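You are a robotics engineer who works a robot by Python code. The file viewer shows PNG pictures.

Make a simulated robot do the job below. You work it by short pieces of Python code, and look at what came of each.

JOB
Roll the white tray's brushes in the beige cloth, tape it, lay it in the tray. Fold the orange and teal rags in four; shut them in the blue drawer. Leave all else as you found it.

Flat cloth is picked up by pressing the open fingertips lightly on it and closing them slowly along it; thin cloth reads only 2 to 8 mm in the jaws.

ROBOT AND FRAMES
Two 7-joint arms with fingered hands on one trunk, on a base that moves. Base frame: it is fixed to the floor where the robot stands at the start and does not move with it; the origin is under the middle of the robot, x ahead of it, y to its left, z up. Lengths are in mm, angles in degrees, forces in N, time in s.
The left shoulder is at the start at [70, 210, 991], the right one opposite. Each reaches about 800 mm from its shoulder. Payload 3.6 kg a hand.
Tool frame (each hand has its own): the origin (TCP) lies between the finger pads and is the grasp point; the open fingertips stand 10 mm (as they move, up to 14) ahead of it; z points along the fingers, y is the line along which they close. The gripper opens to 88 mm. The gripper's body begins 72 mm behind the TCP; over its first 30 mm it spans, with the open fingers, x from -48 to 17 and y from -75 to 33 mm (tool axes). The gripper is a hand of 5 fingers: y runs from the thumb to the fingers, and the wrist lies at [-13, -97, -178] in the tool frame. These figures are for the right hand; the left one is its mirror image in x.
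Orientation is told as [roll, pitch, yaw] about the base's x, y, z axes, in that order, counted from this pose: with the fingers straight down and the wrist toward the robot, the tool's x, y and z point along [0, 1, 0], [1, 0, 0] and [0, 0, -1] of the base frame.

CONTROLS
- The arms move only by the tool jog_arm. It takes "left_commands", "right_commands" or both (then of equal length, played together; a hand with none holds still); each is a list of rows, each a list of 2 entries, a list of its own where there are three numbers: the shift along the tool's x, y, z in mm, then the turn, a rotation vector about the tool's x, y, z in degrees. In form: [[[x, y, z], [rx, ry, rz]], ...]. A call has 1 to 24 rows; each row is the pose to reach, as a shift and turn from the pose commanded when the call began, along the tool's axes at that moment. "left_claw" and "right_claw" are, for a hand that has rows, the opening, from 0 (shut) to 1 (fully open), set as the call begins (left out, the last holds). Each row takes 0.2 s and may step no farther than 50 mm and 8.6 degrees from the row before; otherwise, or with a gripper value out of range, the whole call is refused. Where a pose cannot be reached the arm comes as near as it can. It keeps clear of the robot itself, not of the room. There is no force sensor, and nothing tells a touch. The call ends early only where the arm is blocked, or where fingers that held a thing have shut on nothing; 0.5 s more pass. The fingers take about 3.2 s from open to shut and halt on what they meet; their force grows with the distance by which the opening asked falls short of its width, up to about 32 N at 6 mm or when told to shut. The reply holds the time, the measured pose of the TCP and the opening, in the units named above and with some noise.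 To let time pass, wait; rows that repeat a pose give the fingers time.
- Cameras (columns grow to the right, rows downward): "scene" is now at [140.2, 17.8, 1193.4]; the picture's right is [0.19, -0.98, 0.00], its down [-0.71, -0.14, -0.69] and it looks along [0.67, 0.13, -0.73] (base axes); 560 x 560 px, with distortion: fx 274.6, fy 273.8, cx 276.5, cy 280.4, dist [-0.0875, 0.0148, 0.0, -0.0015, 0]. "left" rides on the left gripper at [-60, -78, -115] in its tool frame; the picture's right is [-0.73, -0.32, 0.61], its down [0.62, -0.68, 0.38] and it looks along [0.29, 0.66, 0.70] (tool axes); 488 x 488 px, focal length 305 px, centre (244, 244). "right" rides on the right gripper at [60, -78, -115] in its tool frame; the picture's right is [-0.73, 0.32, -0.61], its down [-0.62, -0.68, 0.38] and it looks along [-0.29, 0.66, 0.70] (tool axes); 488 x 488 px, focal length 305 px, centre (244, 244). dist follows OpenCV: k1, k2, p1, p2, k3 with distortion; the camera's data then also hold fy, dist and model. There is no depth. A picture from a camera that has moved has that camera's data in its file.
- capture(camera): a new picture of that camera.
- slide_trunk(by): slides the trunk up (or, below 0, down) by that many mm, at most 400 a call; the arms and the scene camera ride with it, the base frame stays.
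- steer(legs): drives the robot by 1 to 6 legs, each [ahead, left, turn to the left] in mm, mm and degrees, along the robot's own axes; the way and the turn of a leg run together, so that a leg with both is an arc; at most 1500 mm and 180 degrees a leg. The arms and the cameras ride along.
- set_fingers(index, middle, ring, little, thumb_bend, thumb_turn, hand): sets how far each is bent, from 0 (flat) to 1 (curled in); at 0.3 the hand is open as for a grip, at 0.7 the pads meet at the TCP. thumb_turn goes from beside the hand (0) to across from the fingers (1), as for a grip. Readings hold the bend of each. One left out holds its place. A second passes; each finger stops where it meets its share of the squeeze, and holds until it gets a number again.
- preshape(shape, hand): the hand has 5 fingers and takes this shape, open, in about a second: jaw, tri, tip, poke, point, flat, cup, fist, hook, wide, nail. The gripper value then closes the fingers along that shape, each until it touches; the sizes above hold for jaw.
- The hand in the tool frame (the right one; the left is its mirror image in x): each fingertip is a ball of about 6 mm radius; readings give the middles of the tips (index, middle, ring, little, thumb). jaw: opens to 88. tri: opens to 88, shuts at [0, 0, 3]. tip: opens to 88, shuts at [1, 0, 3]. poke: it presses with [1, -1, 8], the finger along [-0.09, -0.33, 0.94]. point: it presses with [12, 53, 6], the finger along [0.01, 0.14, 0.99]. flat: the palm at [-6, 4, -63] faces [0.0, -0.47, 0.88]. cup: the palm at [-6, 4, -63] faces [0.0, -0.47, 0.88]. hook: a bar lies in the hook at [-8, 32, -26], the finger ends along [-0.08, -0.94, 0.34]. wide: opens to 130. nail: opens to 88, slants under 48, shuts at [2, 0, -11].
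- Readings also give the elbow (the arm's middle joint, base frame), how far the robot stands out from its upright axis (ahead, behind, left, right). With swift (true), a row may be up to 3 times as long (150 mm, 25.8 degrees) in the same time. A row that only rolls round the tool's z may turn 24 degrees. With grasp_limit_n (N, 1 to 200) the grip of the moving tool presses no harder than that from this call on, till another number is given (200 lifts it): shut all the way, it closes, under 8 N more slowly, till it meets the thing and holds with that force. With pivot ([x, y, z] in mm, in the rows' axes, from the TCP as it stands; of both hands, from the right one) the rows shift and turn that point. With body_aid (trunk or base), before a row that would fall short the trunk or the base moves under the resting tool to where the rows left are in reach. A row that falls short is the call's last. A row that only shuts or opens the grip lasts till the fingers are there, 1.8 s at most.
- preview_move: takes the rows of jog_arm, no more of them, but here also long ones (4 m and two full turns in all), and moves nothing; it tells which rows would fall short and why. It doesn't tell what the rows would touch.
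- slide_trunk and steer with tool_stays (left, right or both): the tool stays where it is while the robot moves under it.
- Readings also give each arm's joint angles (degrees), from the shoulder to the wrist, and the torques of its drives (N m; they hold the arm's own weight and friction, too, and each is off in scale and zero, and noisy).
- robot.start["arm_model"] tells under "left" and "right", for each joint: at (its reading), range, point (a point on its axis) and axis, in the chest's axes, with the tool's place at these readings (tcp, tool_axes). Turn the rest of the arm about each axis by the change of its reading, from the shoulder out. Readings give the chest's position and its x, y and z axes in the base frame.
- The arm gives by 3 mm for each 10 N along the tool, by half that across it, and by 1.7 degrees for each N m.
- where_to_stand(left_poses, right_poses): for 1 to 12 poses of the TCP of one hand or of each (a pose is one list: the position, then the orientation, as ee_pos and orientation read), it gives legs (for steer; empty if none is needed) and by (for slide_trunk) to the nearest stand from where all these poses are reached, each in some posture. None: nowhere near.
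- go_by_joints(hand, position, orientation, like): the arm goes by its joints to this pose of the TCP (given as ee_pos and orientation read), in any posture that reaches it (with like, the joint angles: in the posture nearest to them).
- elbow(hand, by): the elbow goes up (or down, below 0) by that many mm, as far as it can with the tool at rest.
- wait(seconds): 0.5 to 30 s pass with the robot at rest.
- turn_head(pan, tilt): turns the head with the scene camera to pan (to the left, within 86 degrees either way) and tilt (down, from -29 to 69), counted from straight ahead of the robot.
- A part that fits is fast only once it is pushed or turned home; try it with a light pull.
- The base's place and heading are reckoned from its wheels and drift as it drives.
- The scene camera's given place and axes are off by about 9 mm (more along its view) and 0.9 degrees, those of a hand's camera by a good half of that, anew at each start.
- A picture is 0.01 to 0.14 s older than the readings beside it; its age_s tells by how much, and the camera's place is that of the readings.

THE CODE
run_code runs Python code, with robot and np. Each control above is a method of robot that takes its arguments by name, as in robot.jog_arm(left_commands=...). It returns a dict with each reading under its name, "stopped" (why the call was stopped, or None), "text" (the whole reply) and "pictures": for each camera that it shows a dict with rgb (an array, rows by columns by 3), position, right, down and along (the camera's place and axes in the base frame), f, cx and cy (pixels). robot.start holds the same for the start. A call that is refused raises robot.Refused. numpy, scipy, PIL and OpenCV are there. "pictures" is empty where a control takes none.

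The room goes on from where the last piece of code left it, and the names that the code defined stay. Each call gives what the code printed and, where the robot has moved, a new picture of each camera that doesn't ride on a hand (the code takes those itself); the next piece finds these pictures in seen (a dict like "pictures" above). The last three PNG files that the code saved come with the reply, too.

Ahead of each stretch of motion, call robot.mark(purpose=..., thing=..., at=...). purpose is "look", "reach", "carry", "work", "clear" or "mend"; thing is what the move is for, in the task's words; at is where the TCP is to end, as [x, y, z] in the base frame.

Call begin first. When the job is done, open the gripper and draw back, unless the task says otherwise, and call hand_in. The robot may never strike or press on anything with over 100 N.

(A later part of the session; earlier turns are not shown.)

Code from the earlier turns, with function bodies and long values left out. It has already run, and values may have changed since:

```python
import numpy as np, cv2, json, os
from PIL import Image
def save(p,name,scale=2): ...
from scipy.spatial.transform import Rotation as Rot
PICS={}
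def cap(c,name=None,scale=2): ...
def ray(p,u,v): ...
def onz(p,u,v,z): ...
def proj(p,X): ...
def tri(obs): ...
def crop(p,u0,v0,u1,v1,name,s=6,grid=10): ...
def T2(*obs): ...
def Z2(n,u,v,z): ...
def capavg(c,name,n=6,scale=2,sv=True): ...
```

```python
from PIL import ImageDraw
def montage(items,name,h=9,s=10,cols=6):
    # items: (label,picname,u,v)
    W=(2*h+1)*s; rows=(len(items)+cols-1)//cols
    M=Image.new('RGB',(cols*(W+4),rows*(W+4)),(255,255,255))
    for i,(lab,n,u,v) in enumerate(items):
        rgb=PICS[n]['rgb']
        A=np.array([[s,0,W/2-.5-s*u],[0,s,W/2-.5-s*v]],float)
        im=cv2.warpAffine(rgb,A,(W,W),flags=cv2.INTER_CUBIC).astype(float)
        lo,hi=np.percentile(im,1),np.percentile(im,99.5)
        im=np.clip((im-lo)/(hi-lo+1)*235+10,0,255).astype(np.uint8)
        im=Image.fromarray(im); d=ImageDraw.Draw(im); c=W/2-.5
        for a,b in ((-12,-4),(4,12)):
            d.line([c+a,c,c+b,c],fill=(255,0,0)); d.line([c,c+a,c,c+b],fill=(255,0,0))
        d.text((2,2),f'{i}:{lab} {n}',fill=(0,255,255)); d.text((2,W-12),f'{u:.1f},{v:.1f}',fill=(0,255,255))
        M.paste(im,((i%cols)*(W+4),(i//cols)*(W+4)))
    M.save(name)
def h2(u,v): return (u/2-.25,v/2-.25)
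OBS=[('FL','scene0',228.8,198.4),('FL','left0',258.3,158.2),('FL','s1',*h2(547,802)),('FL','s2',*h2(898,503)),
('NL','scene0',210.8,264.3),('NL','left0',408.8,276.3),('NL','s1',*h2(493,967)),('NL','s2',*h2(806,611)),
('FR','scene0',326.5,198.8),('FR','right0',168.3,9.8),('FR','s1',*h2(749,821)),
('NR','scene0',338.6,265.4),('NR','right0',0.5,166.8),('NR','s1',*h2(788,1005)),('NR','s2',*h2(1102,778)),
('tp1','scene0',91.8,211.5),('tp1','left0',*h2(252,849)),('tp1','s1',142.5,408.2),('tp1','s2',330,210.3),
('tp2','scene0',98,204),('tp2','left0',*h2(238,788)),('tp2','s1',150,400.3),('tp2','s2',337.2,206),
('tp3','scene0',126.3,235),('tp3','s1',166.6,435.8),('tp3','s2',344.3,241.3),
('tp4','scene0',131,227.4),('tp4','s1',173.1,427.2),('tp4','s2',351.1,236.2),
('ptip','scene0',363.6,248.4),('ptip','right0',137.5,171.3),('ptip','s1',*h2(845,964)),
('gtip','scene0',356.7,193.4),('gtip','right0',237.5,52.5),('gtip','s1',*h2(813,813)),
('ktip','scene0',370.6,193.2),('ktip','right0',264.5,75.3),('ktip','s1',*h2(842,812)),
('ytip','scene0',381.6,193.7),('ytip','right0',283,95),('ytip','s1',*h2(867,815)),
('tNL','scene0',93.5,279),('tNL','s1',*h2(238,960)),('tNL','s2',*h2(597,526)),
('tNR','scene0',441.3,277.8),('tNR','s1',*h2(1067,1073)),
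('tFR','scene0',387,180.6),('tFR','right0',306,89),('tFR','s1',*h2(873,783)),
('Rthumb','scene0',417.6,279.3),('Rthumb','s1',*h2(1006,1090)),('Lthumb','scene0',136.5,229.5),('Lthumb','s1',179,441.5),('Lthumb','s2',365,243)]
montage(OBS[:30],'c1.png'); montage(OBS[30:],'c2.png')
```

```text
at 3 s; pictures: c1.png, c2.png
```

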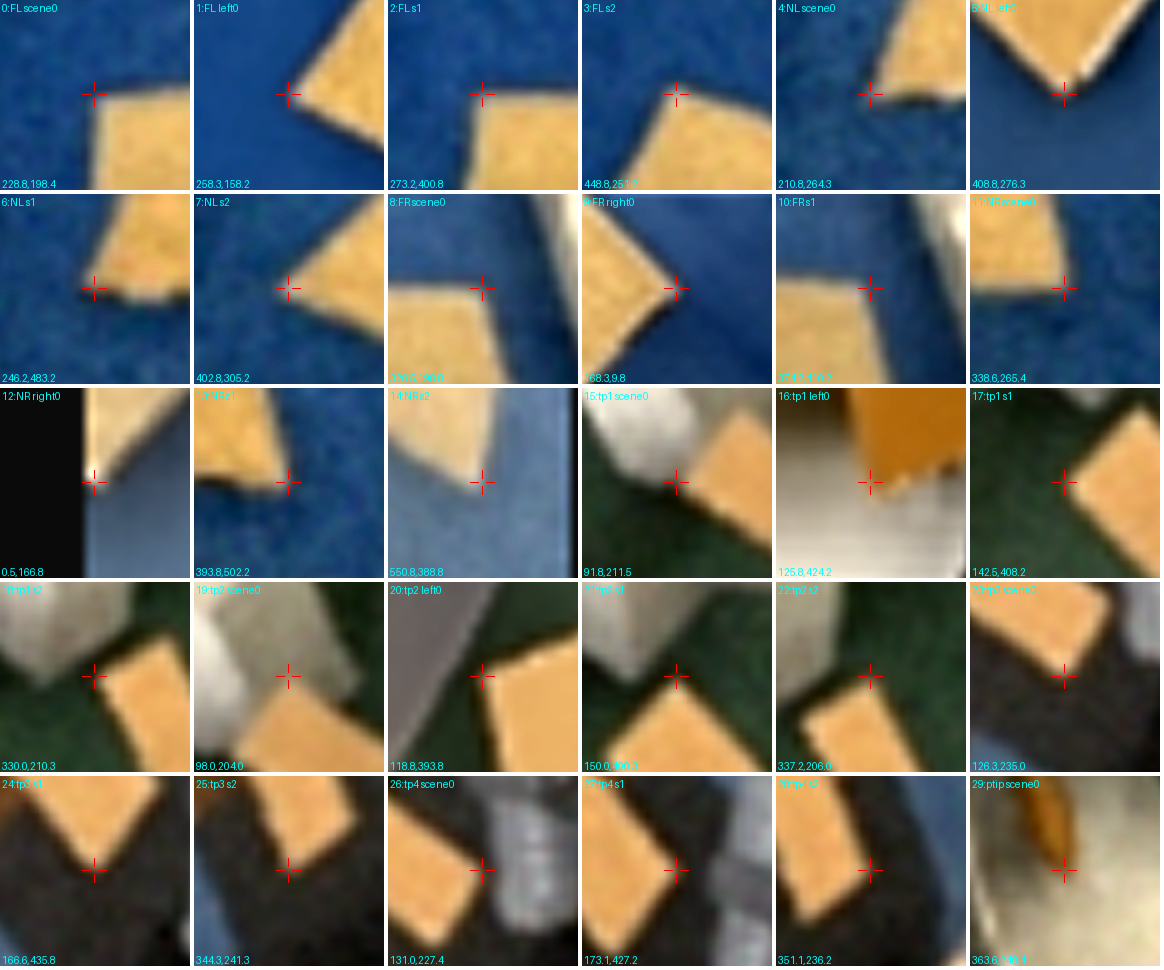

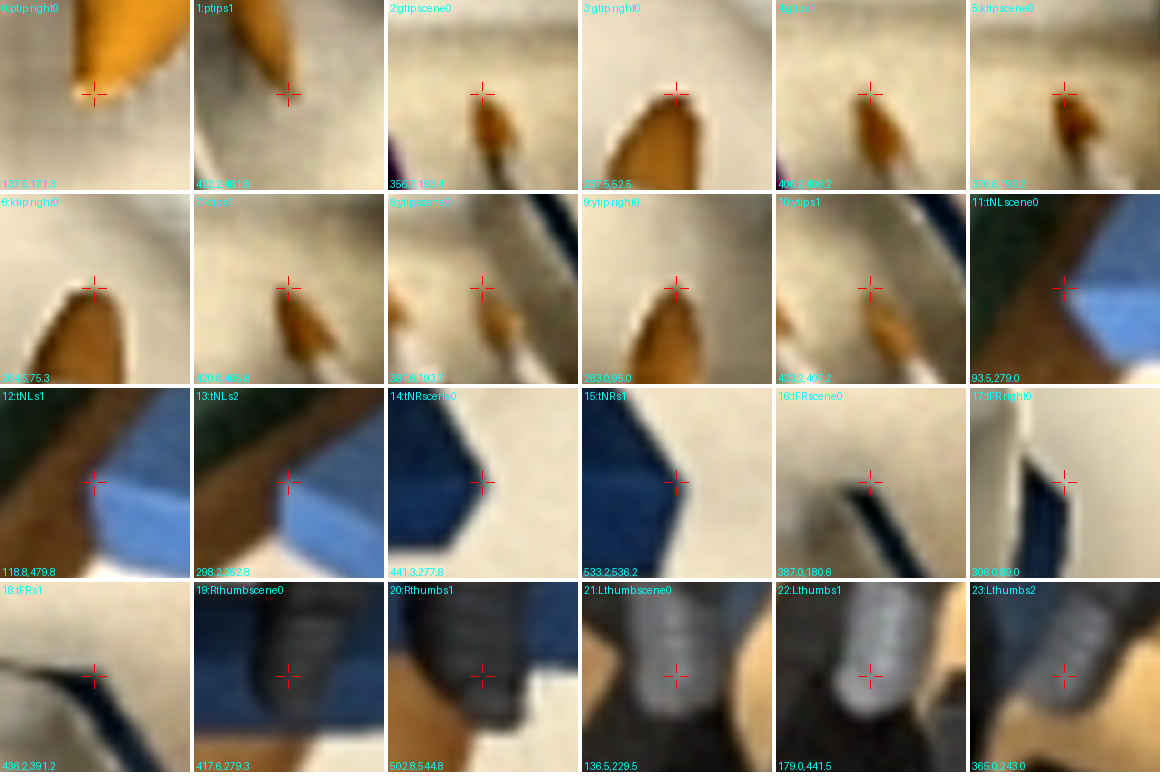

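```python
from scipy.optimize import least_squares
R0=np.array([[0,1,0],[1,0,0],[0,0,-1]],float).T  # columns: tool x,y,z
def Rm(rpy): return Rot.from_euler('xyz',rpy,degrees=True).as_matrix()@R0
def rpy(R): return Rot.from_matrix(R@R0.T).as_euler('xyz',degrees=True)
def tips(r,h):
    R=Rm(r[h+'_orientation']); return np.array(r[h+'_ee_pos'])+np.array(r[h+'_fingertips'])@R.T
CAL={'scene':np.zeros(6),'left':np.zeros(6),'right':np.zeros(6)}
CAMOF={'scene0':'scene','s1':'scene','s2':'scene','left0':'left','right0':'right'}
def corr(p,c):
    R=np.array([p['right'],p['down'],p['along']],float).T
    U,_,Vt=np.linalg.svd(R); R=U@Vt
    R2=R@Rot.from_rotvec(np.radians(c[3:])).as_matrix()
    q=dict(p); q['position']=np.array(p['position'])+R@c[:3]; q['right'],q['down'],q['along']=R2.T
    return q
def fix(lab,n,u,v):
    for i,o in enumerate(OBS):
        if o[0]==lab and o[1]==n: OBS[i]=(lab,n,u,v); return
    OBS.append((lab,n,u,v))
fix('NL','s1',245.2,483.4);fix('NL','s2',402.2,305.2);fix('FL','s1',272.6,400.6);fix('FL','s2',448.3,250.6);fix('tp1','left0',126.2,425.8)
fix('tFR','right0',306.3,90.3);fix('tNL','s1',118.2,479.8);fix('tNL','s2',297.4,263);fix('tNR','s1',534.2,536.6);fix('tNR','scene0',441.8,277.8)
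fix('gtip','s1',405.4,406.4);fix('ktip','s1',420,405.8);fix('Rthumb','scene0',417.6,280);fix('Rthumb','s1',503.3,546);fix('Lthumb','scene0',136.5,230);fix('Lthumb','s1',178.6,442.2);fix('Lthumb','s2',364.3,243.3)
KNOWN={'Rthumb':tips(robot.start,'right')[4],'Lthumb':tips(robot.start,'left')[4]}
ONT={'FL':2,'NL':2,'FR':2,'NR':2,'tNL':0,'tNR':0,'tFR':0}
def BA(OBS,verbose=True):
    labs=sorted(set(o[0] for o in OBS)); cams=['scene','left','right']
    X0=[]
    for l in labs:
        ob=[(corr(PICS[n],CAL[CAMOF[n]]),u,v) for a,n,u,v in OBS if a==l]
        X0.append(KNOWN[l] if l in KNOWN else tri(ob)[0])
    x0=np.concatenate([np.concatenate([CAL[c] for c in cams]),[818],np.ravel(X0)])
    sig={'scene':np.array([4,4,7,.55,.55,.55]),'left':np.array([2.5,2.5,4,.33,.33,.33]),'right':np.array([2.5,2.5,4,.33,.33,.33])}
    def f(x):
        C={c:x[6*i:6*i+6] for i,c in enumerate(cams)}; X=dict(zip(labs,x[19:].reshape(-1,3)))
        P={n:corr(PICS[n],C[CAMOF[n]]) for n in set(o[1] for o in OBS)}
        r=[(proj(P[n],X[l])-[u,v])/.6 for l,n,u,v in OBS]
        r+=[C[c]/sig[c] for c in cams]
        r+=[(X[l]-KNOWN[l])/1.5 for l in KNOWN if l in X]
        r+=[[(X[l][2]-x[18]-ONT[l])/1.0] for l in ONT if l in X]
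        return np.concatenate(r)
    s=least_squares(f,x0,loss='soft_l1')
    cov=np.linalg.inv(s.jac.T@s.jac); sd=np.sqrt(np.diag(cov))
    C={c:s.x[6*i:6*i+6] for i,c in enumerate(cams)}; X=dict(zip(labs,s.x[19:].reshape(-1,3)))
    if verbose:
        for i,c in enumerate(cams): print(c,C[c],sd[6*i:6*i+6])
        print('table z',s.x[18],sd[18]); res=s.fun[:2*len(OBS)].reshape(-1,2)*.6
        print('rms',np.sqrt((res**2).mean()),[(o[:2],r.round(1)) for o,r in zip(OBS,res) if np.abs(r).max()>1.2])
        for i,l in enumerate(labs): print(l,X[l],sd[19+3*i:22+3*i])
    return C,X,s.x[18]
C,X,zt=BA(OBS)
it=[]
for h in ('left','right'):
    for i in (0,1,2,4):
        it.append((f't{i}',h+'0',*proj(corr(PICS[h+'0'],C[h]),tips(robot.start,h)[i])))
montage(it,'c1.png',h=25,s=5,cols=4)
```

```text
scene [ 3.52  1.57  9.01 -0.72 -0.67  0.06] [1.46 1.08 0.81 0.15 0.12 0.05]
left [-5.99 -3.95  0.83 -0.16 -0.16  0.01] [2.38 1.91 2.57 0.29 0.35 0.27]
right [ 3.89 -1.42  0.55  0.03  0.2   0.14] [2.47 1.4  3.08 0.22 0.33 0.29]
table z 796.6796617869798 2.794601666446168
rms 0.25822084190141126 []
FL [764.09 276.34 798.86] [5.07 2.32 2.96]
FR [811.7   18.59 798.8 ] [5.22 1.52 2.92]
Lthumb [432.35 297.35 937.74] [1.86 1.29 1.76]
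NL [512.57 232.02 798.45] [2.87 1.76 2.83]
NR [561.66 -24.54 798.67] [3.04 1.09 2.79]
Rthumb [ 494.63 -154.48  850.41] [1.64 1.22 1.4 ]
gtip [827.88 -56.91 814.98] [6.76 1.39 3.64]
ktip [841.78 -93.47 814.23] [7.88 1.56 4.08]
ptip [610.38 -73.17 809.13] [4.55 1.24 4.15]
tFR [ 958.42 -152.3   796.72] [7.16 1.99 2.96]
tNL [428.05 455.31 796.61] [2.59 3.28 2.95]
tNR [ 567.95 -231.34  796.65] [3.36 2.03 2.97]
tp1 [487.71 432.74 920.67] [3.42 4.06 3.05]
tp2 [510.5  435.98 922.57] [3.91 4.38 3.26]
tp3 [499.41 392.45 862.64] [6.36 6.17 6.07]
tp4 [521.12 394.47 865.47] [6.78 6.25 6.07]
ytip [ 846.02 -124.18  813.28] [8.54 1.87 4.39]
at 3 s; pictures: c1.png
```

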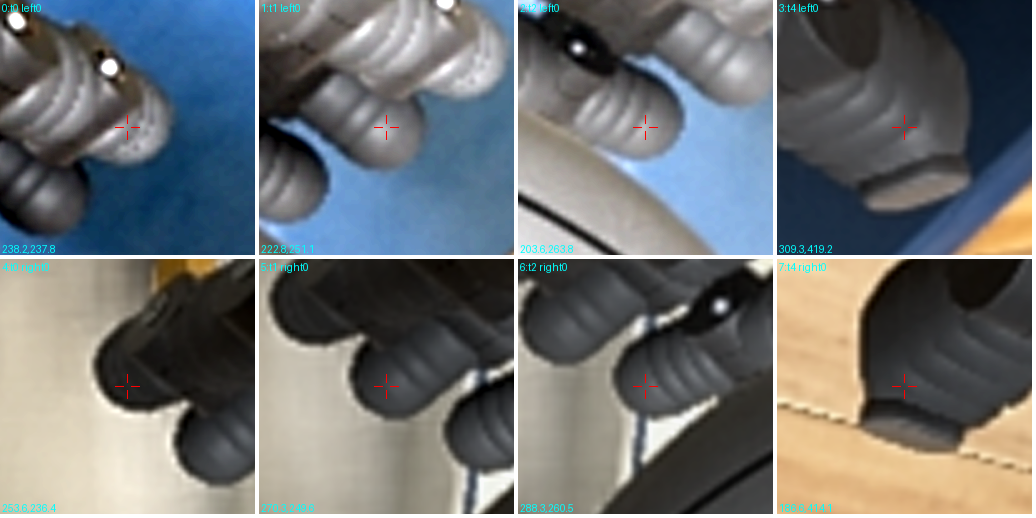

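```python
offs={('left',0):(0.6,-0.8),('left',1):(0,0.3),('left',2):(-0.4,-1.6),('right',0):(2,-3.6),('right',1):(1.2,-1.6),('right',2):(1.8,-2)}
for (h,i),o in offs.items():
    P=tips(robot.start,h)[i]; uv=proj(corr(PICS[h+'0'],C[h]),P)+o
    KNOWN[f'{h}tip{i}']=P; fix(f'{h}tip{i}',h+'0',*uv)
C,X,zt=BA(OBS); CAL.update(C)
AM=robot.start['arm_model']
def fk(h,q):
    m=AM[h]; R=np.eye(3); t=np.zeros(3); pts=[];axs=[]
    for i in range(7):
        a=np.array(m['axis'][i]);a=a/np.linalg.norm(a); p=np.array(m['point'][i])
        pts.append(R@p+t); axs.append(R@a)
        Ri=Rot.from_rotvec(a*np.radians(q[i]-m['at'][i])).as_matrix()
        t=R@(p-Ri@p)+t; R=R@Ri
    return R@np.array(m['tcp'])+t, R@np.array(m['tool_axes']).T, np.array(pts),np.array(axs)
def ik(h,P,Rt,q0,w=0.02):
    lo,hi=np.array(AM[h]['range']).T; mid=(lo+hi)/2
    def f(q):
        p,R,_,_=fk(h,q)
        return np.concatenate([p-P,np.degrees(Rot.from_matrix(R@Rt.T).as_rotvec())*3,w*(q-q0)*.3,1.0*((q-mid)/(hi-lo)*2)**4])
    s=least_squares(f,np.clip(q0,lo+1,hi-1),bounds=(lo,hi),max_nfev=60)
    return s.x,np.linalg.norm(s.fun[:3]),np.linalg.norm(s.fun[3:6])/3
def Rx(a): return Rot.from_euler('x',a,degrees=True).as_matrix()
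def Ry(a): return Rot.from_euler('y',a,degrees=True).as_matrix()
def Rz(a): return Rot.from_euler('z',a,degrees=True).as_matrix()
np.set_printoptions(precision=1,suppress=True,linewidth=160)
# chest-frame tests: right hand yaw 90, tilt about the forward axis (neg = wrist goes to the left)
for ahead in (200,260):
  for up in (50,150,250):
    print('ahead',ahead,'up',up)
    q=np.array(AM['right']['at'])
    for v,tl in ((-290,0),(-90,0),(-90,30),(-70,-20),(-60,-55),(10,-55)):
        P=np.array([675-ahead,v-10,810-991-up]); Rt=Rx(tl)@Rm([0,0,90])
        q,e,er=ik('right',P,Rt,q); print('  ',v,tl,q.round(0),round(e,1),round(er,1),fk('right',q)[2][3].round(0))
```

```text
scene [ 3.36  1.63  8.99 -0.76 -0.66  0.07] [1.43 1.06 0.8  0.12 0.11 0.05]
left [-6.05 -3.52  0.64 -0.14 -0.08 -0.02] [1.38 1.24 2.33 0.26 0.3  0.24]
right [ 3.15 -0.51  0.42  0.08  0.19  0.27] [1.38 0.95 2.78 0.21 0.28 0.27]
table z 796.8000447875726 2.661443489249447
rms 0.24873043533651173 []
FL [763.07 275.98 798.96] [4.12 1.74 2.83]
FR [810.56  18.46 798.9 ] [4.27 1.32 2.8 ]
Lthumb [432.12 297.29 937.51] [1.84 1.29 1.74]
NL [511.99 231.82 798.51] [2.19 1.26 2.68]
NR [560.6  -24.57 798.92] [2.42 0.94 2.65]
Rthumb [ 494.18 -154.43  850.3 ] [1.58 1.16 1.44]
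gtip [827.21 -56.93 814.69] [6.21 1.21 3.56]
ktip [841.32 -93.51 813.78] [7.38 1.38 3.99]
lefttip0 [533.   292.55 938.91] [1.18 0.94 1.2 ]
lefttip1 [534.07 306.68 937.58] [1.2  0.94 1.2 ]
lefttip2 [534.82 320.39 940.91] [1.19 0.99 1.15]
ptip [609.02 -73.06 809.39] [3.75 1.02 3.93]
righttip0 [ 596.5  -148.69  849.47] [1.43 0.93 1.35]
righttip1 [ 596.81 -163.07  848.45] [1.16 0.93 1.16]
righttip2 [ 597.08 -175.97  851.97] [1.19 1.01 1.18]
tFR [ 956.61 -152.23  796.8 ] [5.82 1.8  2.84]
tNL [427.47 454.84 796.73] [2.15 2.76 2.83]
tNR [ 567.16 -231.12  796.77] [2.83 1.92 2.84]
tp1 [487.14 432.33 920.64] [2.75 3.59 2.92]
tp2 [509.86 435.49 922.56] [3.22 3.93 3.11]
tp3 [498.63 391.87 862.81] [6.11 5.97 6.02]
tp4 [520.29 393.87 865.65] [6.53 6.07 6.04]
ytip [ 845.89 -124.28  812.63] [8.06 1.71 4.29]
ahead 200 up 50
   -290 0 [ 123.   64. -147.  124. -125.   27. -172.] 56.4 36.9 [ 204. -480.   61.]
   -90 0 [ 124.   33. -147.  119. -104.    8. -172.] 21.2 17.8 [ 300. -365.  130.]
   -90 30 [ 110.   42. -145.   96. -157.  -44. -126.] 0.0 0.0 [ 302. -402.   60.]
   -70 -20 [ 121.   27. -147.  114. -164.   -1. -112.] 33.2 28.3 [ 320. -335.  125.]
   -60 -55 [ 108.    8. -121.  100.  -90.   77. -172.] 24.3 17.4 [ 364. -231.   82.]
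   10 -55 [ 103.    0. -115.   90.  -89.   81. -172.] 25.1 17.3 [ 369. -185.   61.]
ahead 200 up 150
   -290 0 [  92.   50. -147.   67. -164.  -60. -136.] 32.8 22.5 [ 279. -435.  -16.]
   -90 0 [ 104.   31. -147.   98. -164.  -18. -122.] 10.3 9.9 [ 336. -355.   45.]
   -90 30 [  92.   39. -139.   85. -157.  -45. -135.] 0.0 0.0 [ 320. -387.  -14.]
   -70 -20 [ 112.   15. -147.  107.  -99.   19. -172.] 13.5 12.5 [ 355. -273.   92.]
   -60 -55 [ 104.   -1. -138.   94.  -90.   59. -172.] 18.4 14.8 [ 369. -184.   56.]
   10 -55 [  98.   -7. -129.   84.  -90.   66. -172.] 21.0 15.8 [ 369. -151.   26.]
ahead 200 up 250
   -290 0 [  82.   44. -147.   63. -164.  -49. -141.] 15.6 12.6 [ 293. -413.  -55.]
   -90 0 [  90.   24. -147.   83. -164.  -21. -125.] 3.0 4.5 [ 354. -322.  -22.]
   -90 30 [  74.   31. -135.   65. -155.  -51. -141.] 0.0 0.0 [ 325. -350.  -94.]
   -70 -20 [  96.   13. -147.   94. -107.   16. -172.] 11.0 10.5 [ 371. -262.    7.]
   -60 -55 [  92.   -8. -147.   82.  -93.   49. -172.] 16.9 13.8 [ 370. -155.  -11.]
   10 -55 [  89.  -15. -143.   73.  -90.   53. -172.] 20.6 15.8 [ 359. -116.  -27.]
ahead 260 up 50
   -290 0 [ 126.   68. -147.  134. -122.   40. -172.] 62.2 35.4 [ 185. -490.   57.]
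   -90 0 [ 127.   37. -147.  129. -104.   11. -172.] 17.4 13.1 [ 287. -382.  133.]
   -90 30 [ 114.   49. -147.  111. -159.  -36. -129.] 0.0 0.0 [ 272. -432.   64.]
   -70 -20 [ 129.   20. -143.  124.  -90.   25. -172.] 14.1 11.6 [ 310. -300.  168.]
   -60 -55 [ 107.   10. -117.  107.  -86.   81. -172.] 14.2 9.7 [ 365. -241.   76.]
   10 -55 [ 105.   -0. -115.   96.  -83.   81. -172.] 14.1 9.7 [ 366. -183.   70.]
ahead 260 up 150
   -290 0 [ 104.   70. -147.  119. -145.   11. -172.] 48.8 28.5 [ 188. -494.    4.]
   -90 0 [ 109.   34. -147.  118. -115.    6. -172.] 10.5 8.7 [ 323. -371.   62.]
   -90 30 [  94.   45. -141.  100. -156.  -37. -142.] 0.0 0.0 [ 297. -416.   -6.]
   -70 -20 [ 114.   16. -147.  115.  -98.   19. -172.] 7.4 6.5 [ 351. -279.  100.]
   -60 -55 [ 101.    2. -131.  100.  -90.   66. -172.] 10.0 7.7 [ 373. -201.   42.]
   10 -55 [  95.   -5. -123.   89.  -90.   74. -172.] 11.6 8.4 [ 371. -161.   10.]
ahead 260 up 250
   -290 0 [  85.   55. -147.   83. -164.  -35. -150.] 21.8 14.8 [ 252. -454.  -41.]
   -90 0 [  92.   29. -147.   98. -164.  -10. -129.] 2.7 3.2 [ 344. -347.  -16.]
   -90 30 [  74.   39. -134.   82. -156.  -42. -148.] 0.0 0.0 [ 304. -388.  -86.]
   -70 -20 [  96.   14. -147.  101. -106.   18. -172.] 4.7 4.4 [ 370. -270.   11.]
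   -60 -55 [  93.   -8. -145.   88.  -90.   52. -172.] 8.5 7.0 [ 370. -154.  -10.]
   10 -55 [  87.  -13. -138.   78.  -90.   59. -172.] 11.6 8.9 [ 360. -122.  -35.]
at 3 s; pictures: none, as the robot has not moved
```

```python
def rod(a,t):
    K=np.array([[0,-a[2],a[1]],[a[2],0,-a[0]],[-a[1],a[0],0]]); return np.eye(3)+np.sin(t)*K+(1-np.cos(t))*K@K
_A={h:(np.array(AM[h]['axis'])/np.linalg.norm(AM[h]['axis'],axis=1)[:,None],np.array(AM[h]['point']),np.array(AM[h]['at']),np.array(AM[h]['tcp']),np.array(AM[h]['tool_axes']).T) for h in AM}
def fk(h,q):
    A,Pn,at,tcp,TA=_A[h]; R=np.eye(3); t=np.zeros(3); pts=np.zeros((7,3));axs=np.zeros((7,3))
    for i in range(7):
        pts[i]=R@Pn[i]+t; axs[i]=R@A[i]; Ri=rod(A[i],np.radians(q[i]-at[i])); t=R@(Pn[i]-Ri@Pn[i])+t; R=R@Ri
    return R@tcp+t,R@TA,pts,axs
def logR(R): return cv2.Rodrigues(R)[0].ravel()
def ik(h,P,Rt,q0,it=60,null=0.3):
    lo,hi=np.array(AM[h]['range']).T; mid=(lo+hi)/2; q=np.clip(np.array(q0,float),lo,hi)
    for k in range(it):
        p,R,pts,axs=fk(h,q); e=np.concatenate([P-p,200*logR(Rt@R.T)])
        J=np.vstack([np.cross(axs,p-pts).T,200*axs.T])
        s=(q-mid)/(hi-lo)*2; g=-null*np.sign(s)*np.abs(s)**5*(k<it-8)
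        W=np.ones(7)
        for _ in range(2):
            Jw=J*W; Ji=Jw.T@np.linalg.inv(Jw@Jw.T+100*np.eye(6))
            dq=W*(Ji@e+(np.eye(7)-Ji@Jw)@g)
            bad=((q>=hi-1e-6)&(dq>0))|((q<=lo+1e-6)&(dq<0))
            if not bad.any(): break
            W[bad]=0
        dq=np.degrees(dq); m=np.abs(dq).max()
        if m>15: dq*=15/m
        q=np.clip(q+dq,lo,hi)
    p,R,_,_=fk(h,q)
    return q,np.linalg.norm(P-p),np.degrees(np.linalg.norm(logR(Rt@R.T)))
qR=np.array(AM['right']['at']); qL=np.array(AM['left']['at'])
qRalt=qR.copy(); qRalt[4]+=180; qRalt[5]*=-1; qRalt[6]+=180
def test(h,q,poses,ahead,up,lat=10):
    for P,Rt,lab in poses:
        q,e,er=ik(h,np.array(P)-[ahead,lat,991+up],Rt,q); print('  ',lab,P,q.round(0),round(e,1),round(er,1),fk(h,q)[2][3].round(0))
    return q
for ahead,up in ((220,100),(220,200),(300,200)):
    print('ahead',ahead,'up',up)
    ps=[([675,v,810],Rx(tl)@Rm([0,0,90]),tl) for v,tl in ((-290,0),(-90,0),(-90,30),(-70,-20),(-60,-55),(10,-55))]
    print(' right alt'); test('right',qRalt,ps,ahead,up)
    ps=[([675,v,810],Rx(tl)@Rm([0,0,-90]),tl) for v,tl in ((100,0),(50,-30),(-60,-30),(-70,20),(-80,50),(0,50))]
    print(' left'); test('left',qL,ps,ahead,up)
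    ps=[([u,-60,810],Ry(tl)@Rm([0,0,0]),tl) for u,tl in ((570,0),(620,-35),(640,20),(650,55),(720,55),(780,0))]
    print(' right fwd'); test('right',qR,ps,ahead,up)
```

```text
ahead 220 up 100
 right alt
   0 [675, -290, 810] [ 68.  69. -80.  93. 118. -67. -77.] 0.0 0.0 [ 195. -487.  -47.]
   0 [675, -90, 810] [ 69.  48. -82. 104.  99. -57. -43.] 0.0 0.0 [ 280. -420.  -76.]
   30 [675, -90, 810] [ 34.  46. -44.  97. 116. -60. -72.] 0.0 0.0 [ 213. -418. -175.]
   -20 [675, -70, 810] [  87.   35. -101.  102.   92.  -63.  -24.] 0.0 0.0 [ 335. -363.  -18.]
   -55 [675, -60, 810] [ 102.    5. -125.   87.  101.  -75.  -14.] 0.0 0.0 [ 372. -213.   49.]
   -55 [675, 10, 810] [  99.   -7. -123.   75.  105.  -78.  -15.] 0.0 0.0 [ 368. -151.   33.]
 left
   0 [675, 100, 810] [-66. 147.  37. 105. 155. -24. -76.] 4.3 0.7 [320. 362.  88.]
   -30 [675, 50, 810] [-66. 141.  41. 116. 164. -11. -84.] 43.3 19.0 [306. 386.  84.]
   -30 [675, -60, 810] [-66. 147.  43. 109. 164.  -5. -96.] 126.1 30.4 [321. 360.  91.]
   20 [675, -70, 810] [-66. 147.  53. 117. 104. -23. -18.] 120.3 21.0 [321. 357.  95.]
   50 [675, -80, 810] [-66. 147.  58. 118.  98. -41. -12.] 157.1 37.6 [321. 356.  97.]
   50 [675, 0, 810] [-66. 147.  56. 119.  93. -48.  -9.] 114.2 28.1 [321. 357.  96.]
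 right fwd
   0 [570, -60, 810] [ 112.   15. -137.  142. -140.   75.  -39.] 0.0 0.0 [ 354. -272.   96.]
   -35 [620, -60, 810] [ 126.  -23. -147.  137. -134.   81.   -5.] 32.1 11.5 [304. -76. 145.]
   20 [640, -60, 810] [ 101.   31. -118.  118. -111.   66.  -86.] 0.0 0.0 [ 342. -345.   40.]
   55 [650, -60, 810] [  97.   21. -119.   85.  -64.   74. -126.] 0.0 0.0 [ 362. -298.   21.]
   55 [720, -60, 810] [  93.   12. -119.   60.  -60.   81. -140.] 0.0 0.0 [ 373. -250.    3.]
   0 [780, -60, 810] [  93.   28. -113.  100. -131.   62.  -90.] 0.0 0.0 [ 352. -330.    6.]
ahead 220 up 200
 right alt
   0 [675, -290, 810] [ 50.  62. -71.  83. 113. -62. -85.] 0.0 0.0 [ 203. -468. -101.]
   0 [675, -90, 810] [ 54.  43. -77.  94.  92. -53. -51.] 0.0 0.0 [ 268. -400. -138.]
   30 [675, -90, 810] [ 28.  38. -44.  82. 115. -62. -87.] 0.0 0.0 [ 204. -384. -214.]
   -20 [675, -70, 810] [ 70.  32. -96.  94.  80. -60. -28.] 0.0 0.0 [ 325. -351.  -95.]
   -55 [675, -60, 810] [  85.    4. -123.   77.   87.  -74.  -14.] 0.0 0.0 [ 373. -207.  -42.]
   -55 [675, 10, 810] [  82.   -8. -120.   64.   90.  -78.  -16.] 0.0 0.0 [ 363. -143.  -58.]
 left
   0 [675, 100, 810] [-66. 147.  27. 112. 164.  -9. -90.] 69.7 6.5 [319. 366.  85.]
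   -30 [675, 50, 810] [-66. 147.  32. 112. 164.  -9. -94.] 96.5 29.7 [320. 364.  87.]
   -30 [675, -60, 810] [-66. 147.  24. 110.  98.  20.  -7.] 197.8 30.1 [319. 367.  84.]
   20 [675, -70, 810] [-66. 147.  40. 119.  89.  -9. -10.] 172.3 23.8 [321. 361.  89.]
   50 [675, -80, 810] [-66. 147.  48. 125.  75. -31.   7.] 202.8 38.8 [321. 359.  93.]
   50 [675, 0, 810] [-66. 147.  44. 123.  75. -35.   3.] 156.2 32.2 [321. 360.  91.]
 right fwd
   0 [570, -60, 810] [  90.   17. -139.  130. -156.   80.  -42.] 0.0 0.0 [ 367. -280.  -20.]
   -35 [620, -60, 810] [  95.    7. -147.  121. -164.   81.  -33.] 32.1 19.3 [ 375. -233.    1.]
   20 [640, -60, 810] [  83.   30. -116.  110. -126.   65.  -86.] 0.0 0.0 [ 343. -339.  -48.]
   55 [650, -60, 810] [  81.   19. -115.   75.  -75.   71. -128.] 0.0 0.0 [ 361. -283.  -58.]
   55 [720, -60, 810] [  78.    8. -113.   45.  -70.   79. -145.] 0.0 0.0 [ 366. -224.  -76.]
   0 [780, -60, 810] [  78.   25. -112.   90. -144.   58.  -88.] 0.0 0.0 [ 349. -316.  -69.]
ahead 300 up 200
 right alt
   0 [675, -290, 810] [ 41.  75. -71. 102. 112. -53. -83.] 0.0 0.0 [ 146. -499.  -74.]
   0 [675, -90, 810] [ 47.  52. -77. 113.  80. -50. -39.] 0.0 0.0 [ 227. -434. -140.]
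   30 [675, -90, 810] [ 13.  46. -38. 101. 111. -56. -83.] 0.0 0.0 [ 140. -417. -216.]
   -20 [675, -70, 810] [ 68.  39. -99. 112.  69. -60. -13.] 0.0 0.0 [ 305. -379. -101.]
   -55 [675, -60, 810] [  88.    5. -126.   96.   84.  -72.    3.] 0.0 0.0 [ 374. -215.  -27.]
   -55 [675, 10, 810] [  86.   -6. -124.   84.   89.  -75.    2.] 0.0 0.0 [ 368. -153.  -38.]
 left
   0 [675, 100, 810] [-66. 147.  22. 122.  48.   4.  24.] 51.0 2.8 [319. 368.  84.]
   -30 [675, 50, 810] [-66. 147.  17. 122.  71.  28.  -1.] 86.6 9.9 [318. 370.  82.]
   -30 [675, -60, 810] [-66. 147.  25. 127.  91.  25. -16.] 150.6 8.9 [319. 367.  84.]
   20 [675, -70, 810] [-66. 147.  40. 127.  74. -11.   8.] 160.7 21.9 [321. 361.  89.]
   50 [675, -80, 810] [-66. 147.  48. 132.  70. -34.  17.] 193.1 37.4 [321. 359.  93.]
   50 [675, 0, 810] [-66. 147.  44. 131.  72. -37.  12.] 145.0 30.7 [321. 360.  91.]
 right fwd
   0 [570, -60, 810] [  96.   -2. -147.  138. -149.   81.  -20.] 9.3 4.4 [ 374. -183.    9.]
   -35 [620, -60, 810] [ 110.  -23. -147.  132. -133.   81.   -8.] 53.7 24.4 [335. -76.  72.]
   20 [640, -60, 810] [  84.   29. -123.  125. -134.   70.  -70.] 0.0 0.0 [ 344. -339.  -44.]
   55 [650, -60, 810] [  81.   26. -116.   96.  -84.   67. -113.] 0.0 0.0 [ 350. -321.  -56.]
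   55 [720, -60, 810] [  81.   20. -115.   78.  -76.   71. -126.] 0.0 0.0 [ 360. -289.  -57.]
   0 [780, -60, 810] [  80.   29. -118.  109. -151.   67.  -75.] 0.0 0.0 [ 342. -335.  -62.]
at 3 s; pictures: none, as the robot has not moved
```

```python
def allik(h,P,Rt,n=40,seed=0):
    rng=np.random.default_rng(seed); lo,hi=np.array(AM[h]['range']).T; out=[]
    for _ in range(n):
        q,e,er=ik(h,np.array(P,float),Rt,rng.uniform(lo,hi),it=70)
        if e<1 and er<.5 and not any(np.abs(q-o).max()<25 for o in out): out.append(q)
    return out
PL=np.array([420,230,1000-1141.]); 
sol=allik('left',PL,Rm([0,0,-90]))
for q in sol: print(q.round(0),fk('left',q)[2][3].round(0))
PR=np.array([440,-190,960-1141.])
solr=allik('right',PR,Rm([0,0,90]))
print()
for q in solr: print(q.round(0),fk('right',q)[2][3].round(0))
def sweep(h,qa,qb):
    for t in np.linspace(0,1,9):
        p,R,pts,_=fk(h,qa+(qb-qa)*t); print('   ',(p+[2.5,0,1141]).round(0),R[:,2].round(2),(pts[3]+[0,0,1141]).round(0))
qb,_,_=ik('right',PR,Rm([0,0,90]),[60,55,-80,100,100,-60,-55]); print(qb); sweep('right',qR,qb)
qc,_,_=ik('left',PL,Rm([0,0,-90]),[60,55,80,100,-100,-60,55]); print(qc,_); sweep('left',qL,qc)
```

```text
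[ 141.  -12.  147.  111. -116.  -78. -153.] [277. 160. 221.]
[-32. 126.  21. 111. -25.  51. 100.] [192. 450. 148.]
[141. -12. 147. 111.  64.  78.  27.] [277. 160. 220.]
[ 92.  71. -86. 111. 122. -72. -53.] [192. 492.   8.]
[102.  71. -98. 111. -55.  69. 125.] [191. 491.  24.]
[-43. 116.  39. 111. 140. -58. -67.] [188. 477.  96.]
[-66. 110.  68. 111. -52.  66. 122.] [189. 490.  43.]

[ 132.  -21.  147.  110. -105.  -80. -154.] [ 300. -117.  180.]
[-44. 133.  27. 110. -23.  42. 100.] [ 238. -427.  139.]
[132. -21. 147. 110.  75.  80.  26.] [ 300. -117.  180.]
[ 85.  64. -84. 110. 116. -66. -50.] [ 228. -474.  -12.]
[ 96.  64. -98. 110. -60.  62. 127.] [ 228. -474.   13.]
[-54. 124.  43. 110. 140. -48. -66.] [ 232. -454.   93.]
[ 84.9  64.  -84.5 109.6 115.8 -66.2 -50.1]
    [ 545. -154. 1004.] [ 0.  0. -1.] [ 289. -412. 1214.]
    [ 489.  -69. 1010.] [-0.3  0.6 -0.8] [ 285. -421. 1200.]
    [ 474.  -13. 1079.] [-0.3  0.9 -0.2] [ 279. -430. 1188.]
    [ 513.  -13. 1155.] [-0.   0.9  0.3] [ 273. -438. 1176.]
    [ 582.  -64. 1183.] [0.5 0.6 0.6] [ 266. -446. 1165.]
    [ 632. -135. 1141.] [0.9 0.2 0.3] [ 257. -453. 1154.]
    [ 624. -187. 1054.] [ 1.  -0.1 -0.2] [ 248. -460. 1145.]
    [ 552. -202.  977.] [ 0.6 -0.1 -0.8] [ 238. -467. 1137.]
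    [ 442. -190.  960.] [ 0. -0. -1.] [ 228. -474. 1130.]
[137.5 -16.8 139.2 127.2 -99.8 -81.  172. ] 19.064363598276973
    [ 482.  297. 1093.] [ 0.  0. -1.] [ 138.  469. 1293.]
    [ 478.  341. 1330.] [ 0.7 -0.1 -0.7] [  84.  504. 1230.]
    [ 313.  446. 1517.] [ 1.  -0.1  0.1] [  82.  518. 1150.]
    [  72.  591. 1512.] [0.6 0.2 0.8] [ 132.  506. 1085.]
    [ -66.  708. 1298.] [-0.   0.7  0.7] [ 216.  469. 1063.]
    [   8.  721. 1027.] [-0.3  1.   0.1] [ 300.  408. 1097.]
    [215. 602. 880.] [ 0.   0.8 -0.6] [ 350.  328. 1177.]
    [375. 407. 896.] [ 0.4  0.3 -0.9] [ 345.  235. 1273.]
    [396. 239. 975.] [ 0.3 -0.  -0.9] [ 285.  139. 1348.]
at 3 s; pictures: none, as the robot has not moved
```

```python
LAST={}
def st(r,keys=('ee_pos','orientation','opening','joint angles'),hands=('left','right')):
    LAST.update({k:v for k,v in r.items() if k not in('pictures','text')})
    print('t',r['clock'],'stopped',r['stopped'])
    for h in hands: print(' ',h,[r[h+'_'+k] for k in keys])
robot.mark(purpose='reach',thing="white tray's brushes",at=[683,-45,960])
r=robot.slide_trunk(by=150); st(r)
r=robot.go_by_joints(hand='right',position=[442,-190,960],orientation=[0,0,90],like=[70,60,-78,108,108,-62,-52]); st(r)
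```

```text
t 5.4 stopped None
  left [[484.9, 298.2, 1089.9], [0.0, 0.1, 0.0], 87.7, [-15.8, 120.2, 26.0, 118.9, 92.1, -55.0, 48.2]]
  right [[547.3, -154.0, 1000.4], [-0.1, 0.2, 0.1], 87.7, [110.2, 46.1, -107.7, 112.1, -113.4, 67.8, -107.6]]
t 10.0 stopped None
  left [[484.5, 297.6, 1091.0], [0.0, 0.1, 0.0], 87.7, [-15.8, 120.3, 25.9, 118.9, 92.1, -54.9, 48.3]]
  right [[442.8, -190.0, 959.4], [-0.1, -0.1, 89.9], 87.8, [73.2, 63.3, -69.9, 110.2, 111.2, -70.9, -47.6]]
at 10 s; pictures: scene
```

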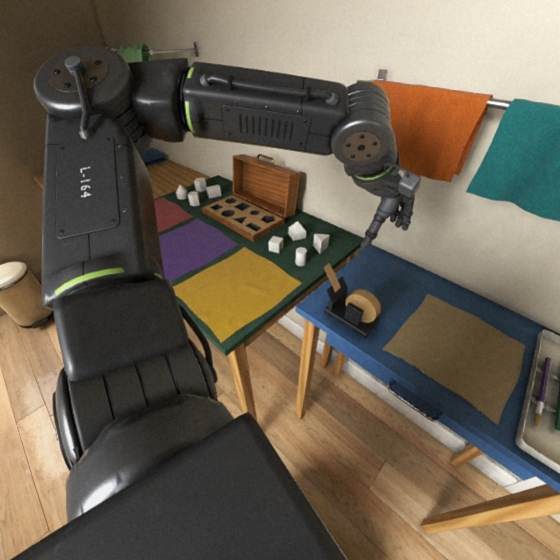

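```python
def shot(c,name,n=4,sv=True,scale=2):
    p=capavg(c,name,n,scale,sv); CAMOF[name]=c; return p
shot('scene','s3'); shot('right','r1'); shot('left','l1')
```

```text
at 10 s; pictures: s3.png, r1.png, l1.png
```

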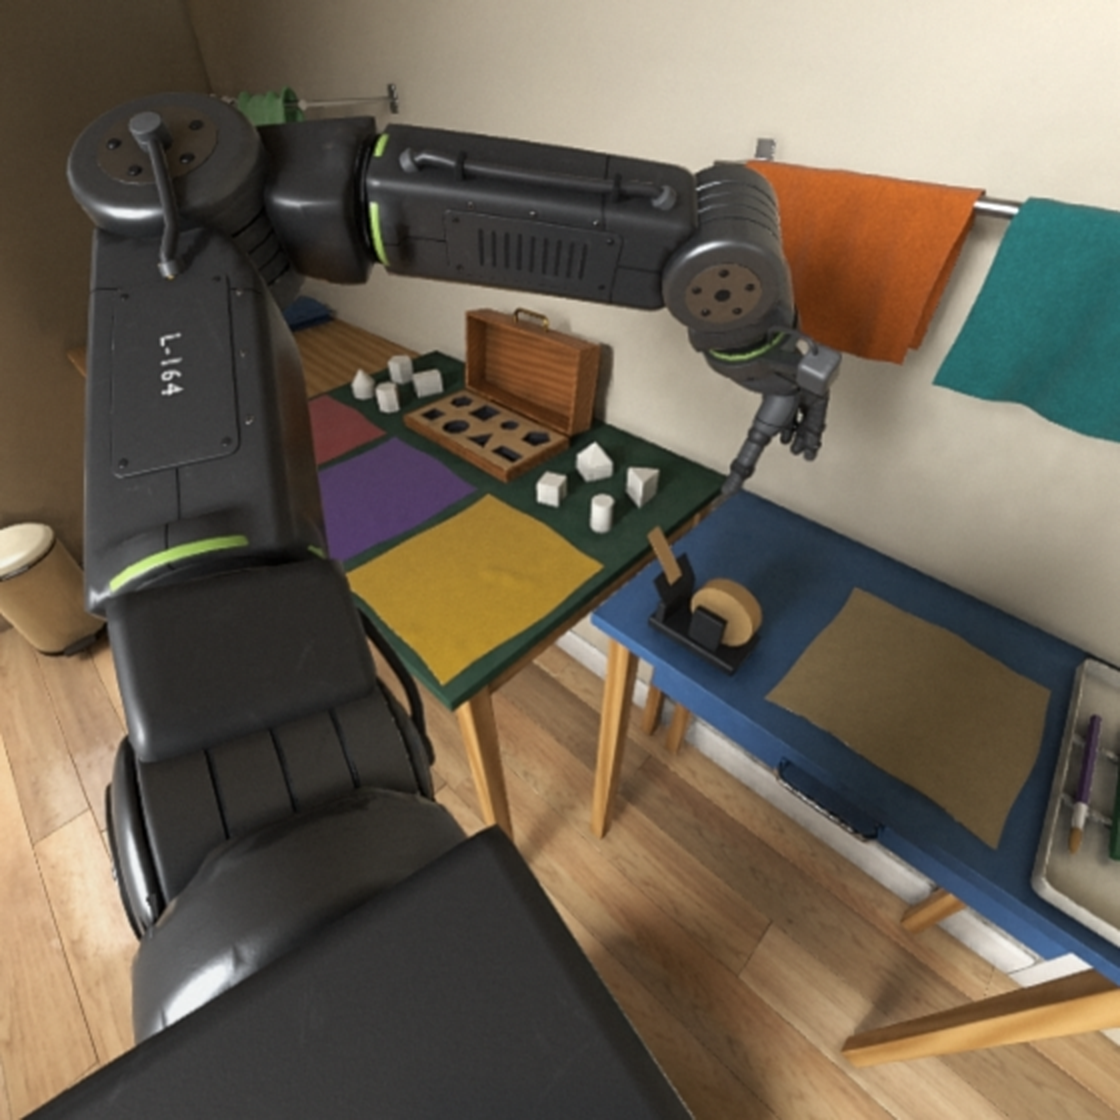

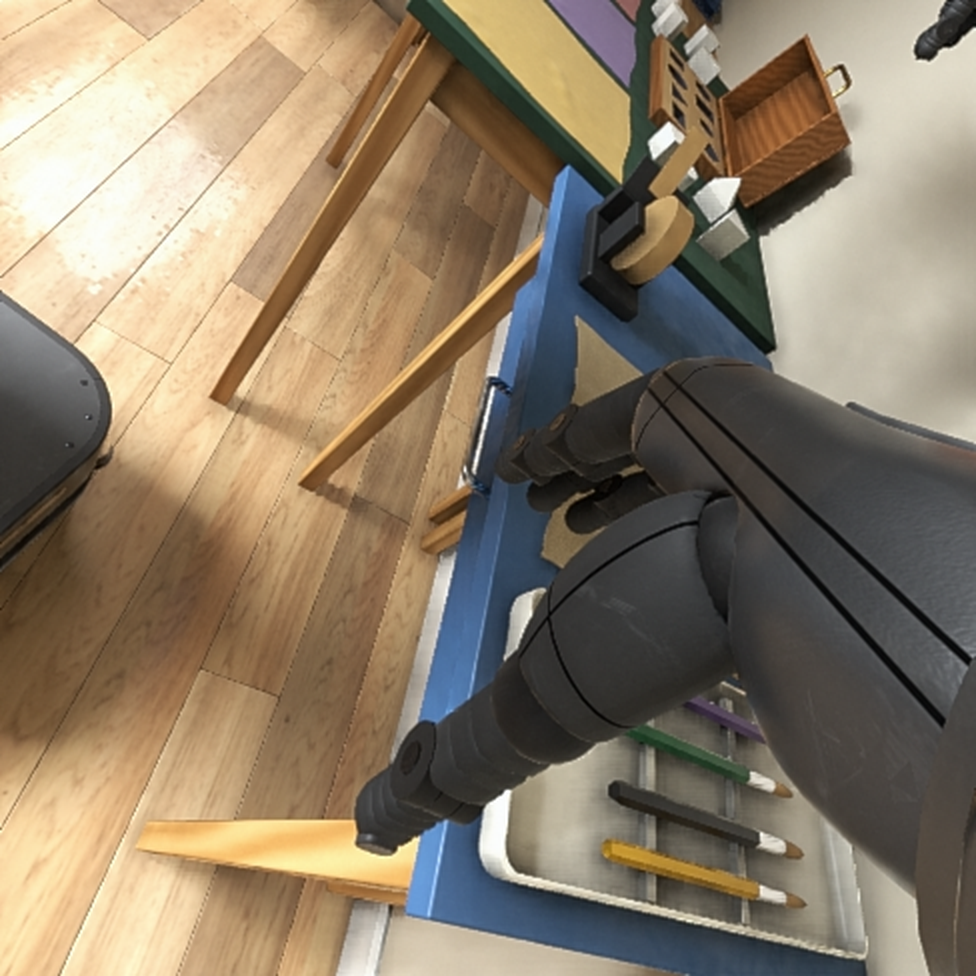

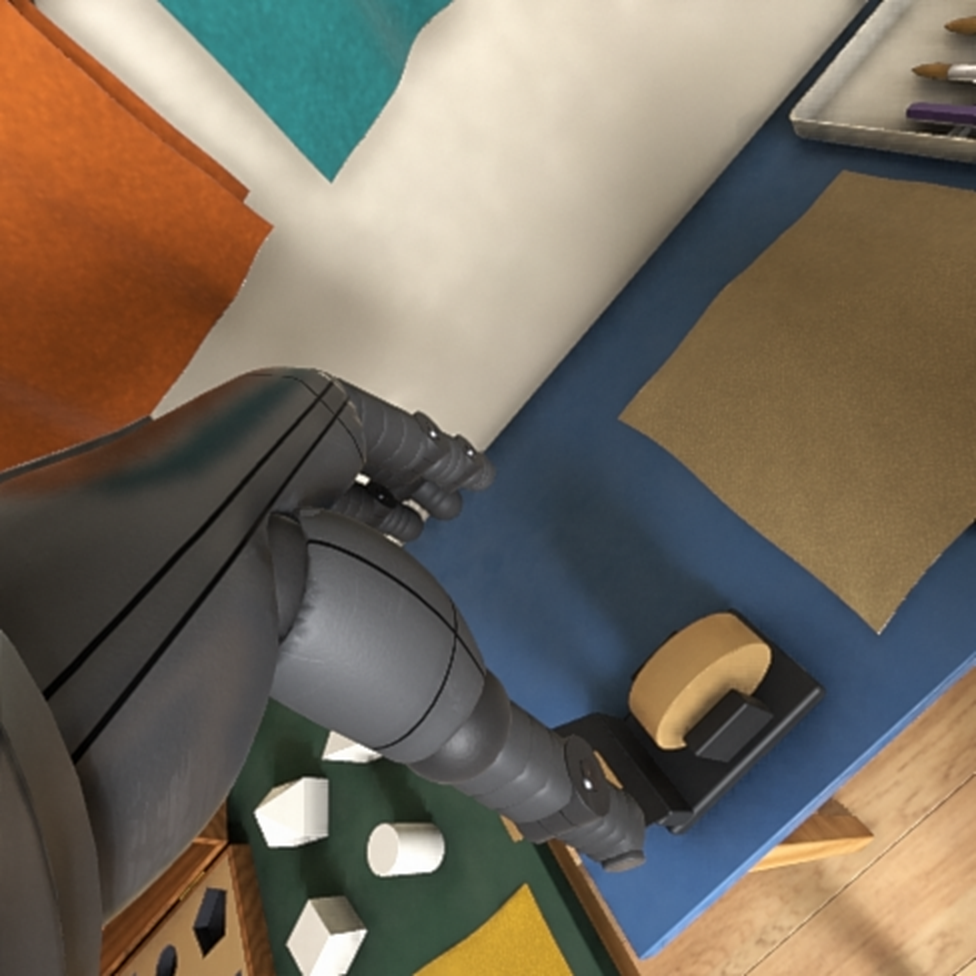

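```python
new=[('FL','s3',855,587),('NL','s3',765,698),('FR','s3',1050,689),('NR','s3',996,849),('tNL','s3',591,616),('ptip','s3',1075,852),
('tp1','s3',647,533),('tp2','s3',657,526),('tp3','s3',671,583),('tp4','s3',682,574),
('FL','l1',619,418),('NL','l1',878,633),('FR','l1',843,170),('tNL','l1',644,957),('gtip','l1',912,70),('ktip','l1',944,27),
('NL','r1',577,316),('tNL','r1',569,166),('tNR','r1',426,917),('gtip','r1',793,795),('ktip','r1',803,855),('ytip','r1',806,903),
('tp1','r1',693,127),('tp2','r1',707,141),('tp3','r1',648,186),('tp4','r1',662,200),
('oBR','l1',273,227),('oBR','s3',903,363),('oBR','s2',964,211),('oBR','s1',499,574),('oBR','scene0',361,121),
('tBL','l1',332,183),('tBL','s3',932,383),('tBL','s2',1000,229),('tBL','s1',528,583),('tBL','scene0',399,129)]
new=[(l,n,*h2(u,v)) for l,n,u,v in new]
montage(new,'c1.png')
```

```text
at 10 s; pictures: c1.png
```

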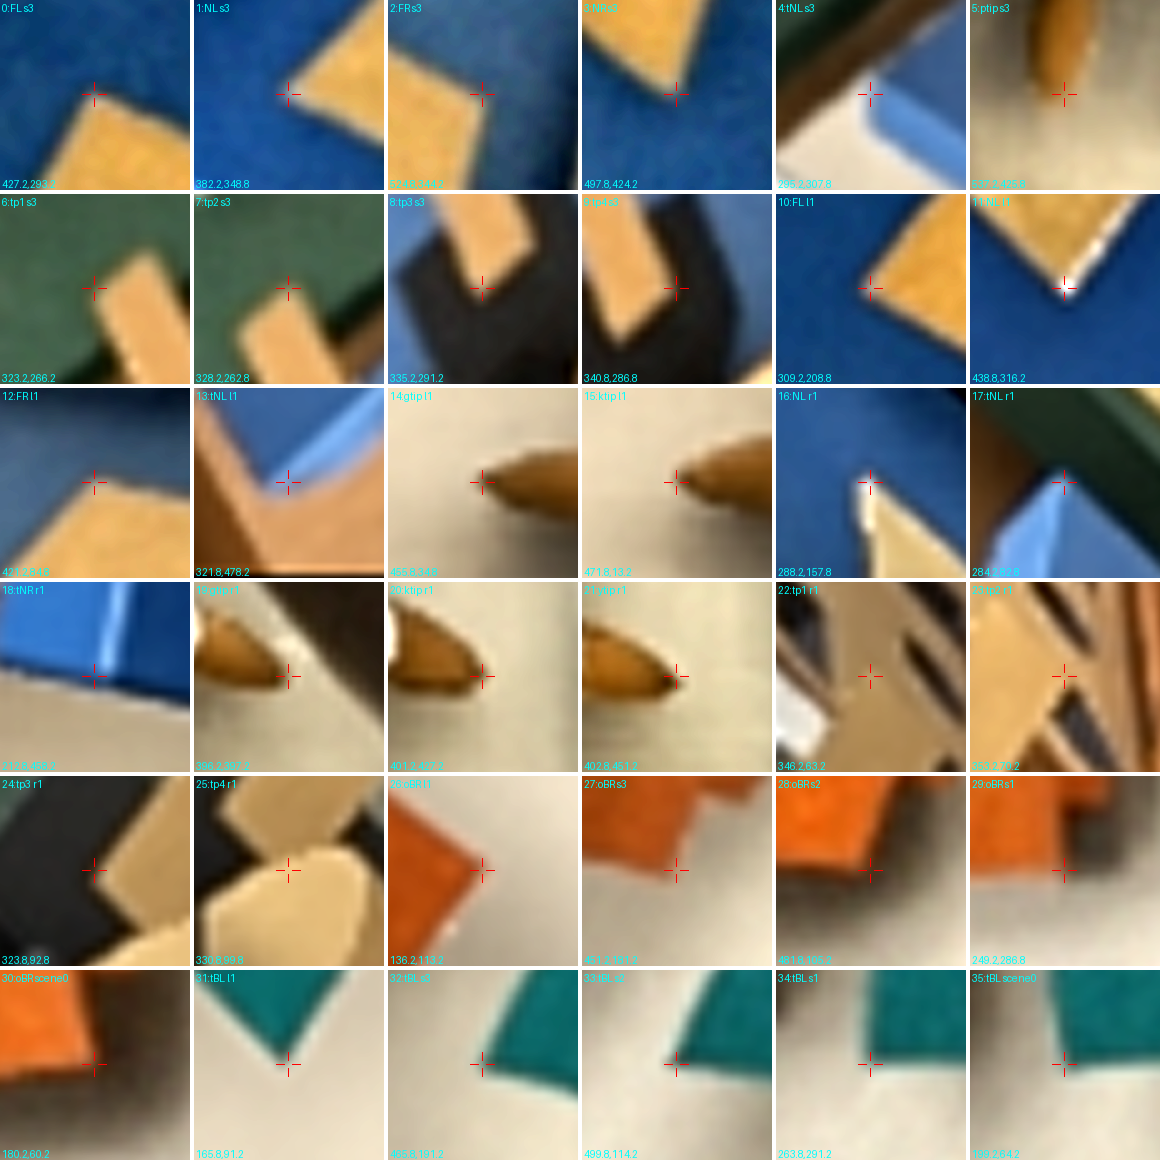

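```python
adj={2:(.4,.6),4:(0,.2),5:(-1.2,.6),6:(-.2,.5),7:(.3,-.5),8:(0,1),10:(-.6,0),11:(.2,1),12:(.2,-.4),13:(-2.3,1.5),16:(-1,0),17:(0,-.6),18:(2,0),19:(0,.7),20:(0,.6),21:(.3,.7),24:(-.3,1),27:(-.7,1),28:(-.7,0),32:(-.3,.7),33:(-.5,.5),34:(-.6,0),35:(0,.5)}
for i,(l,n,u,v) in enumerate(new):
    if i in (22,23,25): continue
    a=adj.get(i,(0,0)); fix(l,n,u+a[0],v+a[1])
np.set_printoptions(precision=2,suppress=True,linewidth=160)
C,X,zt=BA(OBS); CAL.update(C)
TH=np.degrees(np.arctan2(*(X['tNR']-X['tNL'])[:2]*[1,-1])); print('table heading',TH)
def toT(P): return Rz(-TH)@np.array(P,float)
for l in X: 
    if 'tip' not in l[4:]: print(l,toT(X[l]).round(1))
```

```text
scene [ 2.44  1.07  8.48 -0.81 -0.63  0.05] [0.99 0.89 0.56 0.09 0.08 0.04]
left [-5.49 -3.51 -2.38 -0.2   0.03 -0.01] [0.95 0.95 1.13 0.14 0.16 0.1 ]
right [ 2.87 -1.25 -4.38 -0.18  0.17  0.1 ] [0.96 0.76 0.91 0.13 0.14 0.09]
table z 800.298084515244 1.190394163125416
rms 0.3065288044385432 [(('tNL', 's3'), array([ 0.2, -1.6]))]
FL [756.84 273.84 802.61] [2.17 1.04 1.51]
FR [805.27  19.18 801.81] [1.88 0.81 1.3 ]
Lthumb [431.3  297.48 938.1 ] [1.78 1.25 1.57]
NL [508.11 230.46 802.22] [1.06 0.79 1.31]
NR [556.62 -23.57 802.72] [0.81 0.57 1.14]
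Rthumb [ 493.81 -154.35  850.31] [1.6  1.11 1.46]
gtip [823.28 -55.87 816.68] [2.15 0.77 1.39]
ktip [835.72 -92.15 816.35] [2.27 0.81 1.43]
lefttip0 [532.69 292.05 938.35] [1.25 0.9  1.32]
lefttip1 [533.72 306.39 937.04] [1.31 0.91 1.33]
lefttip2 [534.44 320.28 940.47] [1.14 0.94 1.13]
oBR [ 739.87  326.38 1112.36] [3.81 1.62 1.34]
ptip [604.31 -71.81 813.68] [2.01 0.55 2.22]
righttip0 [ 596.52 -148.53  849.4 ] [1.39 0.87 1.31]
righttip1 [ 596.75 -163.23  848.48] [1.12 0.87 1.11]
righttip2 [ 596.98 -176.4   852.17] [1.15 0.95 1.15]
tBL [ 741.96  289.99 1103.81] [3.43 1.25 1.34]
tFR [ 948.71 -150.43  800.17] [3.76 1.26 1.56]
tNL [424.91 452.63 800.19] [1.23 1.43 1.45]
tNR [ 563.84 -229.03  800.36] [1.2  0.71 1.35]
tp1 [484.57 430.39 922.55] [1.65 2.32 1.88]
tp2 [507.69 434.49 923.74] [1.95 2.52 1.99]
tp3 [491.9  385.97 869.34] [1.66 1.78 1.76]
tp4 [518.48 393.13 867.03] [4.35 3.89 4.14]
ytip [ 836.42 -122.25  817.32] [2.84 0.87 1.66]
table heading 11.519662760116262
FL [796.3 117.2 802.6]
FR [ 792.9 -142.   801.8]
Lthumb [482.  205.4 938.1]
NL [543.9 124.3 802.2]
NR [ 540.7 -134.3  802.7]
Rthumb [ 453.  -249.9  850.3]
gtip [ 795.5 -219.2  816.7]
ktip [ 800.5 -257.2  816.3]
oBR [ 790.1  172.  1112.4]
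ptip [ 577.8 -191.   813.7]
tBL [ 784.9  136.  1103.8]
tFR [ 899.6 -336.9  800.2]
tNL [506.7 358.7 800.2]
tNR [ 506.7 -337.   800.4]
tp1 [560.8 325.  922.6]
tp2 [584.2 324.3 923.7]
tp3 [559.1 280.  869.3]
tp4 [586.5 281.7 867. ]
ytip [ 795.2 -286.8  817.3]
at 10 s; pictures: none, as the robot has not moved
```

```python
robot.mark(purpose='reach',thing='beige cloth',at=[578,363,1000])
r=robot.go_by_joints(hand='left',position=[420,230,1000],orientation=[0,0,-90],like=[80,66,-78,112,112,-68,-48]); st(r)
shot('left','l2')
```

```text
t 13.4 stopped None
  left [[420.7, 230.4, 999.7], [-0.2, 0.1, -90.2], 87.7, [82.3, 71.4, -73.8, 112.3, 119.3, -75.0, -51.0]]
  right [[442.3, -190.1, 960.1], [-0.1, -0.1, 89.9], 87.8, [73.0, 63.4, -69.4, 110.4, 111.1, -71.1, -47.4]]
at 13 s; pictures: scene, l2.png
```

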